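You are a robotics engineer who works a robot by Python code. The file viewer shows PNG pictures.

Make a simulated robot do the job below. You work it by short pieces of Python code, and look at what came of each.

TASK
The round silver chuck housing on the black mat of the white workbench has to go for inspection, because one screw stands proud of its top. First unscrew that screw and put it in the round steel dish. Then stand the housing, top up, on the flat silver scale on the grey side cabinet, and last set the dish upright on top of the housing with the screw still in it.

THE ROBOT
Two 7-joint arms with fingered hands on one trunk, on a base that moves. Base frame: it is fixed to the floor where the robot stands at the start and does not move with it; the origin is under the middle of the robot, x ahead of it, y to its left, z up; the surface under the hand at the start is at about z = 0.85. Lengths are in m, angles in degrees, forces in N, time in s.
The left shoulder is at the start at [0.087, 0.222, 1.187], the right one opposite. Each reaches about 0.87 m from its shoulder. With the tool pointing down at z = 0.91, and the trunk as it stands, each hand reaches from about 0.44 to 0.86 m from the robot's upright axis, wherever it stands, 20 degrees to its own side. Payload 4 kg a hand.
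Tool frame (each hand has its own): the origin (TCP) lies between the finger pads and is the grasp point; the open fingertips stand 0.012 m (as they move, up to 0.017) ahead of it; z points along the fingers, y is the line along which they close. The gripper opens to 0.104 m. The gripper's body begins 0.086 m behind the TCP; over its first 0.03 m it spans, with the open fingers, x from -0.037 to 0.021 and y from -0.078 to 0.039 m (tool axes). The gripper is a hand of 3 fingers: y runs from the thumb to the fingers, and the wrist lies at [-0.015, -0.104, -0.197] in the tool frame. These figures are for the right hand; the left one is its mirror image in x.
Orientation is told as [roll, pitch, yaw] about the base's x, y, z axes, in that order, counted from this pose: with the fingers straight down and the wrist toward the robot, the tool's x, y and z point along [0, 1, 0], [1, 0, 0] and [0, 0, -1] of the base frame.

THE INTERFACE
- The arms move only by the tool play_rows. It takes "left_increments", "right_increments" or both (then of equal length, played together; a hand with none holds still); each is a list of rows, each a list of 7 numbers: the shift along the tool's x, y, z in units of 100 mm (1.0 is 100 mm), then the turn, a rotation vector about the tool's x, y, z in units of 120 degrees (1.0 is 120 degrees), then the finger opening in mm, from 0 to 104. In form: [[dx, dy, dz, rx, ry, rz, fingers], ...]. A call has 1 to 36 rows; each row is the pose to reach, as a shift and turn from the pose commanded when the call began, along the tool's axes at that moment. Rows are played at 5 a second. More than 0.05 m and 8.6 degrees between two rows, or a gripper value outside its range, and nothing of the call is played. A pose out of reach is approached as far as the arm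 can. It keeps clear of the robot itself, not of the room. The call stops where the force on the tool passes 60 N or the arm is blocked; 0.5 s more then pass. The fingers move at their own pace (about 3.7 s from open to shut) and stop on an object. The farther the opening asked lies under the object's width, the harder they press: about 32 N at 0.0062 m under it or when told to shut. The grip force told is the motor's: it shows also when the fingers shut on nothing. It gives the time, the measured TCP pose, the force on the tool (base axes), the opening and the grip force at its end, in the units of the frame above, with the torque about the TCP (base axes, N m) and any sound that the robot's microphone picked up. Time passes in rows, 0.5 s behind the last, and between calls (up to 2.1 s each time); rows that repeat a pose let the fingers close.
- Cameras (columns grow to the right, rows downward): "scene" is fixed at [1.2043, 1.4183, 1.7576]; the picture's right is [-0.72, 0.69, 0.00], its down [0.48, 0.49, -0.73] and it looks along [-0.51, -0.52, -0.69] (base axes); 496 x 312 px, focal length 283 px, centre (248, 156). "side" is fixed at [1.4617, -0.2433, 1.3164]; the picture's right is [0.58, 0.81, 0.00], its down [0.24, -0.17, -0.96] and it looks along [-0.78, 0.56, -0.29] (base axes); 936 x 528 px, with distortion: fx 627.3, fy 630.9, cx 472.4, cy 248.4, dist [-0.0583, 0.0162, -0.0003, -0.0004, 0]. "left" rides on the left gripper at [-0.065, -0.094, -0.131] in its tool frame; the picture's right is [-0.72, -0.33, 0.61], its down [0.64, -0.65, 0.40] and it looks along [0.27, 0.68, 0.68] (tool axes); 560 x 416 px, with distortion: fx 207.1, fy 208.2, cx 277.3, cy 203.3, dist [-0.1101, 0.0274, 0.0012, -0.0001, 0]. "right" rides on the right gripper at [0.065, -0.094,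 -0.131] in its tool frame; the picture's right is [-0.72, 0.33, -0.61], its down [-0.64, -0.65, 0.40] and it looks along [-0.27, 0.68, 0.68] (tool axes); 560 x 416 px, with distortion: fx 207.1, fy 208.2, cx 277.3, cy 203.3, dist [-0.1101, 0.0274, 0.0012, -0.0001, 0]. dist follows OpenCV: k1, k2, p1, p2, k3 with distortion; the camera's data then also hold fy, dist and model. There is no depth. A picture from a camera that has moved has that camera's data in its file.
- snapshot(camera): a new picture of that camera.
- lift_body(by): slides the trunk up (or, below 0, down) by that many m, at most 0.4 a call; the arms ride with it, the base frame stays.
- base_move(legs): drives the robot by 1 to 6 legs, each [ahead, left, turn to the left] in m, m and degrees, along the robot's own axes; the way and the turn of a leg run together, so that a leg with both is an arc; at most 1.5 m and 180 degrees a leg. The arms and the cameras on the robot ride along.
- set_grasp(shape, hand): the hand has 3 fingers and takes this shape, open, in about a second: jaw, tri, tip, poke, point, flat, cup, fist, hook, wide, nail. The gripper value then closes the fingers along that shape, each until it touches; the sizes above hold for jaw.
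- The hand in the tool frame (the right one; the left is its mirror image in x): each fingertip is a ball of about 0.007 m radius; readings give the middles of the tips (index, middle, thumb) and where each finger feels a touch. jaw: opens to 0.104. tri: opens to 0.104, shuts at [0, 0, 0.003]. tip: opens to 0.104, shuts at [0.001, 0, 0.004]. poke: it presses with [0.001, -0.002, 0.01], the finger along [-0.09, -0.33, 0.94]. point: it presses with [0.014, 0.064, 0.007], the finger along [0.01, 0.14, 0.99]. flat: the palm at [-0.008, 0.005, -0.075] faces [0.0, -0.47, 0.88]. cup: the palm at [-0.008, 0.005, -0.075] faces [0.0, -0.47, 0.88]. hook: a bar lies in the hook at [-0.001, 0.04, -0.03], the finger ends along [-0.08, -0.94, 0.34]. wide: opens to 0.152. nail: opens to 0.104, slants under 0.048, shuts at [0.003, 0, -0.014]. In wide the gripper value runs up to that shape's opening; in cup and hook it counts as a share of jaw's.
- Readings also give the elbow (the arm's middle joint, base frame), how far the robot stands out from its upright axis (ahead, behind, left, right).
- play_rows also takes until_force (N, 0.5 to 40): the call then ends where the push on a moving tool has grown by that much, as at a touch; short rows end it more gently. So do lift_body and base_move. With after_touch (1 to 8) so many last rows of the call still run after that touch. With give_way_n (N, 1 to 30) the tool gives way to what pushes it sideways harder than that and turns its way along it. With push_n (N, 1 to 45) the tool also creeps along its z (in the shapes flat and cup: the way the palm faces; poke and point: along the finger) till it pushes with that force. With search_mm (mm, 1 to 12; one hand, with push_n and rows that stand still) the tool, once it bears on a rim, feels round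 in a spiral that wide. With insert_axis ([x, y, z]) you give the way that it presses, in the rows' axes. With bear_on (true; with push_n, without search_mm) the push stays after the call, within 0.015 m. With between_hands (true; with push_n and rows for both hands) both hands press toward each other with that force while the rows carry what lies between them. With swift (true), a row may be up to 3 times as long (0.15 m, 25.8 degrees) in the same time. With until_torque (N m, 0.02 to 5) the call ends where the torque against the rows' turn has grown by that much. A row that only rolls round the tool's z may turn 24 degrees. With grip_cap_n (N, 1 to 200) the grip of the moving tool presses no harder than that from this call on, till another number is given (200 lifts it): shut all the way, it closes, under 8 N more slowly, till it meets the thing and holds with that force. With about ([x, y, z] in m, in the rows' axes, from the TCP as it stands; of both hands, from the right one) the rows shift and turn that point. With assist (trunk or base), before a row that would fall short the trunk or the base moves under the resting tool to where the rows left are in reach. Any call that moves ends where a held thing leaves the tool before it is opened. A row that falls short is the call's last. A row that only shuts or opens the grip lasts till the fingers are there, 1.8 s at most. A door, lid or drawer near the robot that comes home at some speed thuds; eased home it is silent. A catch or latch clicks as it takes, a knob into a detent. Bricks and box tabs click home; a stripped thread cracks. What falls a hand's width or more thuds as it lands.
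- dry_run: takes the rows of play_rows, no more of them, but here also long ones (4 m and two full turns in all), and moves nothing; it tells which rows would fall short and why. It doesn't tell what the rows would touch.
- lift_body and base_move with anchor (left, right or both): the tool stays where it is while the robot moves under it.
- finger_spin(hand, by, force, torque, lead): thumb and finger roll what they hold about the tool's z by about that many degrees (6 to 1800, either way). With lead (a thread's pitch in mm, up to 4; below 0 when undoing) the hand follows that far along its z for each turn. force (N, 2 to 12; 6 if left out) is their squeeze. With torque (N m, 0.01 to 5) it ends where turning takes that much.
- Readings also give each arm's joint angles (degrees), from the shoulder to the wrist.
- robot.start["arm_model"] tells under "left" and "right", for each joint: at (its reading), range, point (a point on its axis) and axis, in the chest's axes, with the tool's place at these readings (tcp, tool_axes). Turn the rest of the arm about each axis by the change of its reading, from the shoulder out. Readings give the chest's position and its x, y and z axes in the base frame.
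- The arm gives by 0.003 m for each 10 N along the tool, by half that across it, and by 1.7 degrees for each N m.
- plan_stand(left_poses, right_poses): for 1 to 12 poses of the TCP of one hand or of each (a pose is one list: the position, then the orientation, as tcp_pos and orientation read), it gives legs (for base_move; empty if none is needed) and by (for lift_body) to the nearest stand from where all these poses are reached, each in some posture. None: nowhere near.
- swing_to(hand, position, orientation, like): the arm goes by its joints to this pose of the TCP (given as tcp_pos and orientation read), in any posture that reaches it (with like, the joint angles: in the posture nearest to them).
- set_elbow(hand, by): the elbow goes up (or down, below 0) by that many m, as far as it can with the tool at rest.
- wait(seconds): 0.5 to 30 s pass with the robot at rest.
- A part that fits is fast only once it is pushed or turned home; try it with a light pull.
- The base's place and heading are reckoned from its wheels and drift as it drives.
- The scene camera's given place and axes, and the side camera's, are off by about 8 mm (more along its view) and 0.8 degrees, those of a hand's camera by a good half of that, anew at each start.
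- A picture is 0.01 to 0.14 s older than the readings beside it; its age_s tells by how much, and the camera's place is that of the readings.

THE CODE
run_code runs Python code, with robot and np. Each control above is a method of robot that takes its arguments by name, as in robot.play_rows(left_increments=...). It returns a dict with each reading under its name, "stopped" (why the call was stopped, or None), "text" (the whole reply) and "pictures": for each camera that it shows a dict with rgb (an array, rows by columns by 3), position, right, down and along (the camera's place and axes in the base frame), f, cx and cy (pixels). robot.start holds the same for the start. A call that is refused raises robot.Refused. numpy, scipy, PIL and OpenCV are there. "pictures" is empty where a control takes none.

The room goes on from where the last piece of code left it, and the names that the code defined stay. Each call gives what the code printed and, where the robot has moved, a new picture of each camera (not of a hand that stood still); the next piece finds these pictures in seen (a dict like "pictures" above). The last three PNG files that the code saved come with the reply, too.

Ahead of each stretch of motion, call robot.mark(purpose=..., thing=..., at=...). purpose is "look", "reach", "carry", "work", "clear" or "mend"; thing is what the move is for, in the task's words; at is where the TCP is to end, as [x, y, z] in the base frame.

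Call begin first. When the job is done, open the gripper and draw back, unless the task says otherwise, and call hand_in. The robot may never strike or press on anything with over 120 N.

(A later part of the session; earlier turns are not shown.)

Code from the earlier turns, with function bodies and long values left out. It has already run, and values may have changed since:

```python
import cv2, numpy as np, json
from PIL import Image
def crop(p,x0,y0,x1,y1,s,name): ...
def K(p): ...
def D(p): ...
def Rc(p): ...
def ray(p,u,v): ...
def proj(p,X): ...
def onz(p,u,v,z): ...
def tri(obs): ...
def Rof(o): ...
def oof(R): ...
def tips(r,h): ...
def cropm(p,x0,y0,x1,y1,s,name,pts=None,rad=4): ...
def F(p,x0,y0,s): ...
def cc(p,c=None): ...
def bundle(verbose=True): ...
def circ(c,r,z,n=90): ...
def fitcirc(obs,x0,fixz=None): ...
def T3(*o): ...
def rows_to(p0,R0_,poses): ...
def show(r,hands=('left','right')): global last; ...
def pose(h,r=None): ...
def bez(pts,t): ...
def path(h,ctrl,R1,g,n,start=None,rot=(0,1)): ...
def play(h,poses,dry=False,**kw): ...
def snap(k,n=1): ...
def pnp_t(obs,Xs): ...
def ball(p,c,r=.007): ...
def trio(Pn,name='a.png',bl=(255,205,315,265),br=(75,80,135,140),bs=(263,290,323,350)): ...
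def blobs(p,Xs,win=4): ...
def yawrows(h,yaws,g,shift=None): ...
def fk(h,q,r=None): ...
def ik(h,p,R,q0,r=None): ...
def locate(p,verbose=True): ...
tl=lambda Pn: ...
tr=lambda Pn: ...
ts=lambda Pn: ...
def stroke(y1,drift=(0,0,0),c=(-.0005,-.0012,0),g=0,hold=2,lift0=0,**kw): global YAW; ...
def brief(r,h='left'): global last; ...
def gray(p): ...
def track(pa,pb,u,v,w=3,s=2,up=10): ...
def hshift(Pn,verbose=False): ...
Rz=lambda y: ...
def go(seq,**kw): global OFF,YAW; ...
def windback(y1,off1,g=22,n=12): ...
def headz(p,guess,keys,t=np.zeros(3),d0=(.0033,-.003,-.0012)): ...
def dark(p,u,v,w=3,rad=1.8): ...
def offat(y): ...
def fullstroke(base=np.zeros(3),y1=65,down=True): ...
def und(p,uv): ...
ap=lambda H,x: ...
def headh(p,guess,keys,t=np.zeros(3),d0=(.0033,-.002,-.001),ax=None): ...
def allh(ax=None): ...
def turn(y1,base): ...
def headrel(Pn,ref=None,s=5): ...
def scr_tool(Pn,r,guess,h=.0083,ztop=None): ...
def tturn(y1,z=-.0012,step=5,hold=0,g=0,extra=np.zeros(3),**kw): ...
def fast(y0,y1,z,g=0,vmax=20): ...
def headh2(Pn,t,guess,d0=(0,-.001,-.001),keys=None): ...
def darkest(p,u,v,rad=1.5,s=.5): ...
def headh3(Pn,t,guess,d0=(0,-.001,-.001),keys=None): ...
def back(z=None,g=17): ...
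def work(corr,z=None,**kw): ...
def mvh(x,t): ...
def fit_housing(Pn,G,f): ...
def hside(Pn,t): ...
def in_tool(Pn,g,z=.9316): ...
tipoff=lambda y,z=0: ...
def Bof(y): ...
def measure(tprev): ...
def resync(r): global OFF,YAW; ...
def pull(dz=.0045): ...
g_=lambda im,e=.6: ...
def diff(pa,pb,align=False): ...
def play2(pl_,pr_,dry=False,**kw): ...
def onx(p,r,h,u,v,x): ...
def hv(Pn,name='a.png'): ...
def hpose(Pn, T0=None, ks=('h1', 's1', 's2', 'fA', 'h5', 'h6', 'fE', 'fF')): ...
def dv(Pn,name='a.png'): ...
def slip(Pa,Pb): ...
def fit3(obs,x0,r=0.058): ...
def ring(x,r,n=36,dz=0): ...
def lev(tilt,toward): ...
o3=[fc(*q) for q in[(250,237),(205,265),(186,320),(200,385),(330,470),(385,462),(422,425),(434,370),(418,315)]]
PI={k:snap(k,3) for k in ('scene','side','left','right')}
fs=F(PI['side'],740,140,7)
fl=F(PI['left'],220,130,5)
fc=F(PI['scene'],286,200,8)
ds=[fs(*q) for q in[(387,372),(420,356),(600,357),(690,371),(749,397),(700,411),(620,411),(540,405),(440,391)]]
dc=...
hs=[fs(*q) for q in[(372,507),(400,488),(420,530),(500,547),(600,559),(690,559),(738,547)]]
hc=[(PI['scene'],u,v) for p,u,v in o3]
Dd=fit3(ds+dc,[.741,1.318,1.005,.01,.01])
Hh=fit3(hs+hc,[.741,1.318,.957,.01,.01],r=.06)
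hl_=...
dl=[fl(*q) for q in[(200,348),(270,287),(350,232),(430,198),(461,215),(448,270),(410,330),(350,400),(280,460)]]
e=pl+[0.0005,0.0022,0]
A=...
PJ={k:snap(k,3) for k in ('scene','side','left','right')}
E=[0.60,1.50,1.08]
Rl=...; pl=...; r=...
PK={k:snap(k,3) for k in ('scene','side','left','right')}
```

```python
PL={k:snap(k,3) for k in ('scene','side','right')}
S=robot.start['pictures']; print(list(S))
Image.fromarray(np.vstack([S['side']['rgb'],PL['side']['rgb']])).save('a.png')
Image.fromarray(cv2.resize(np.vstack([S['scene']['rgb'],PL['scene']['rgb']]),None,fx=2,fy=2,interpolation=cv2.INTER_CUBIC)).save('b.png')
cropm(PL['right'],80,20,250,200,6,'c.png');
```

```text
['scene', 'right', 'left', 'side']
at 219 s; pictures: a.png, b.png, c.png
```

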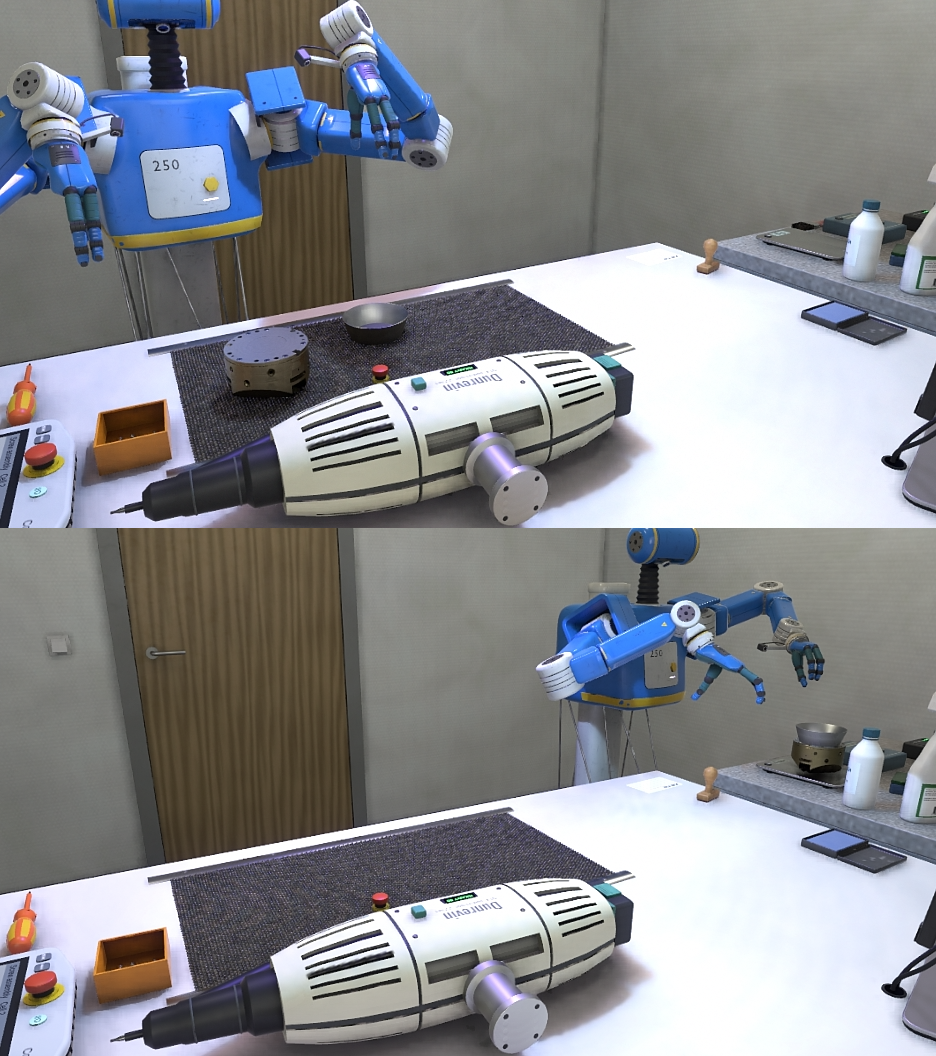

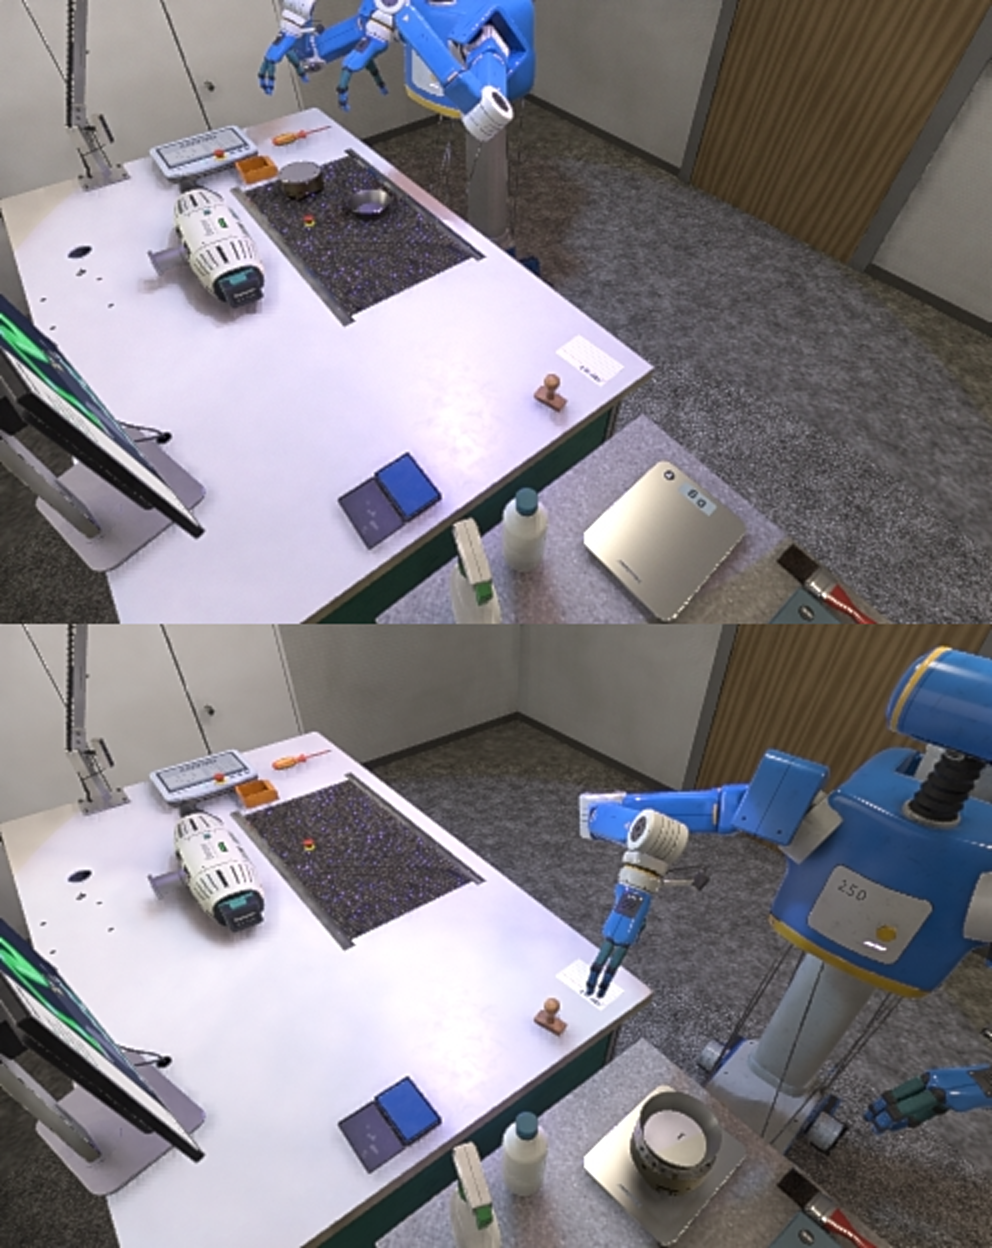

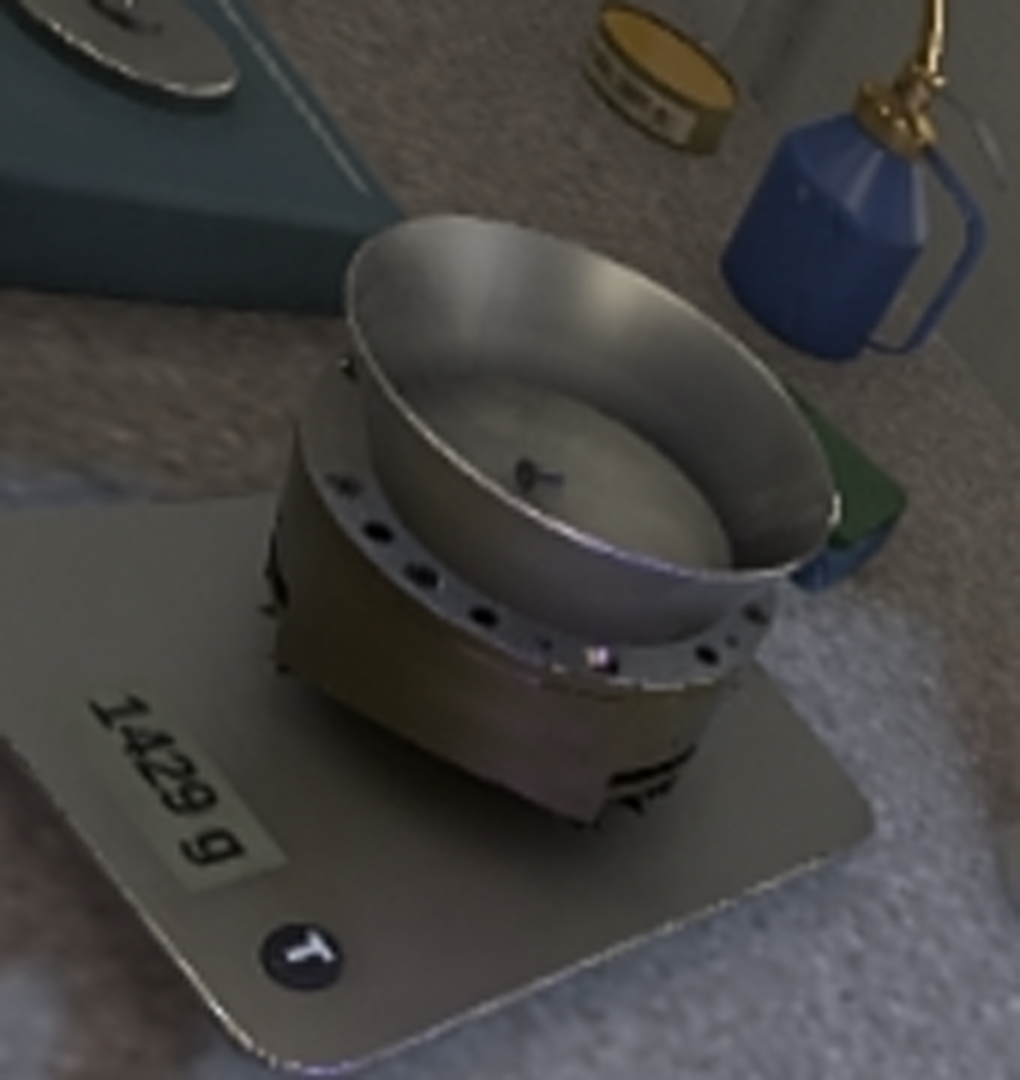

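Request:
hand_in()

```text
Handed in.
```

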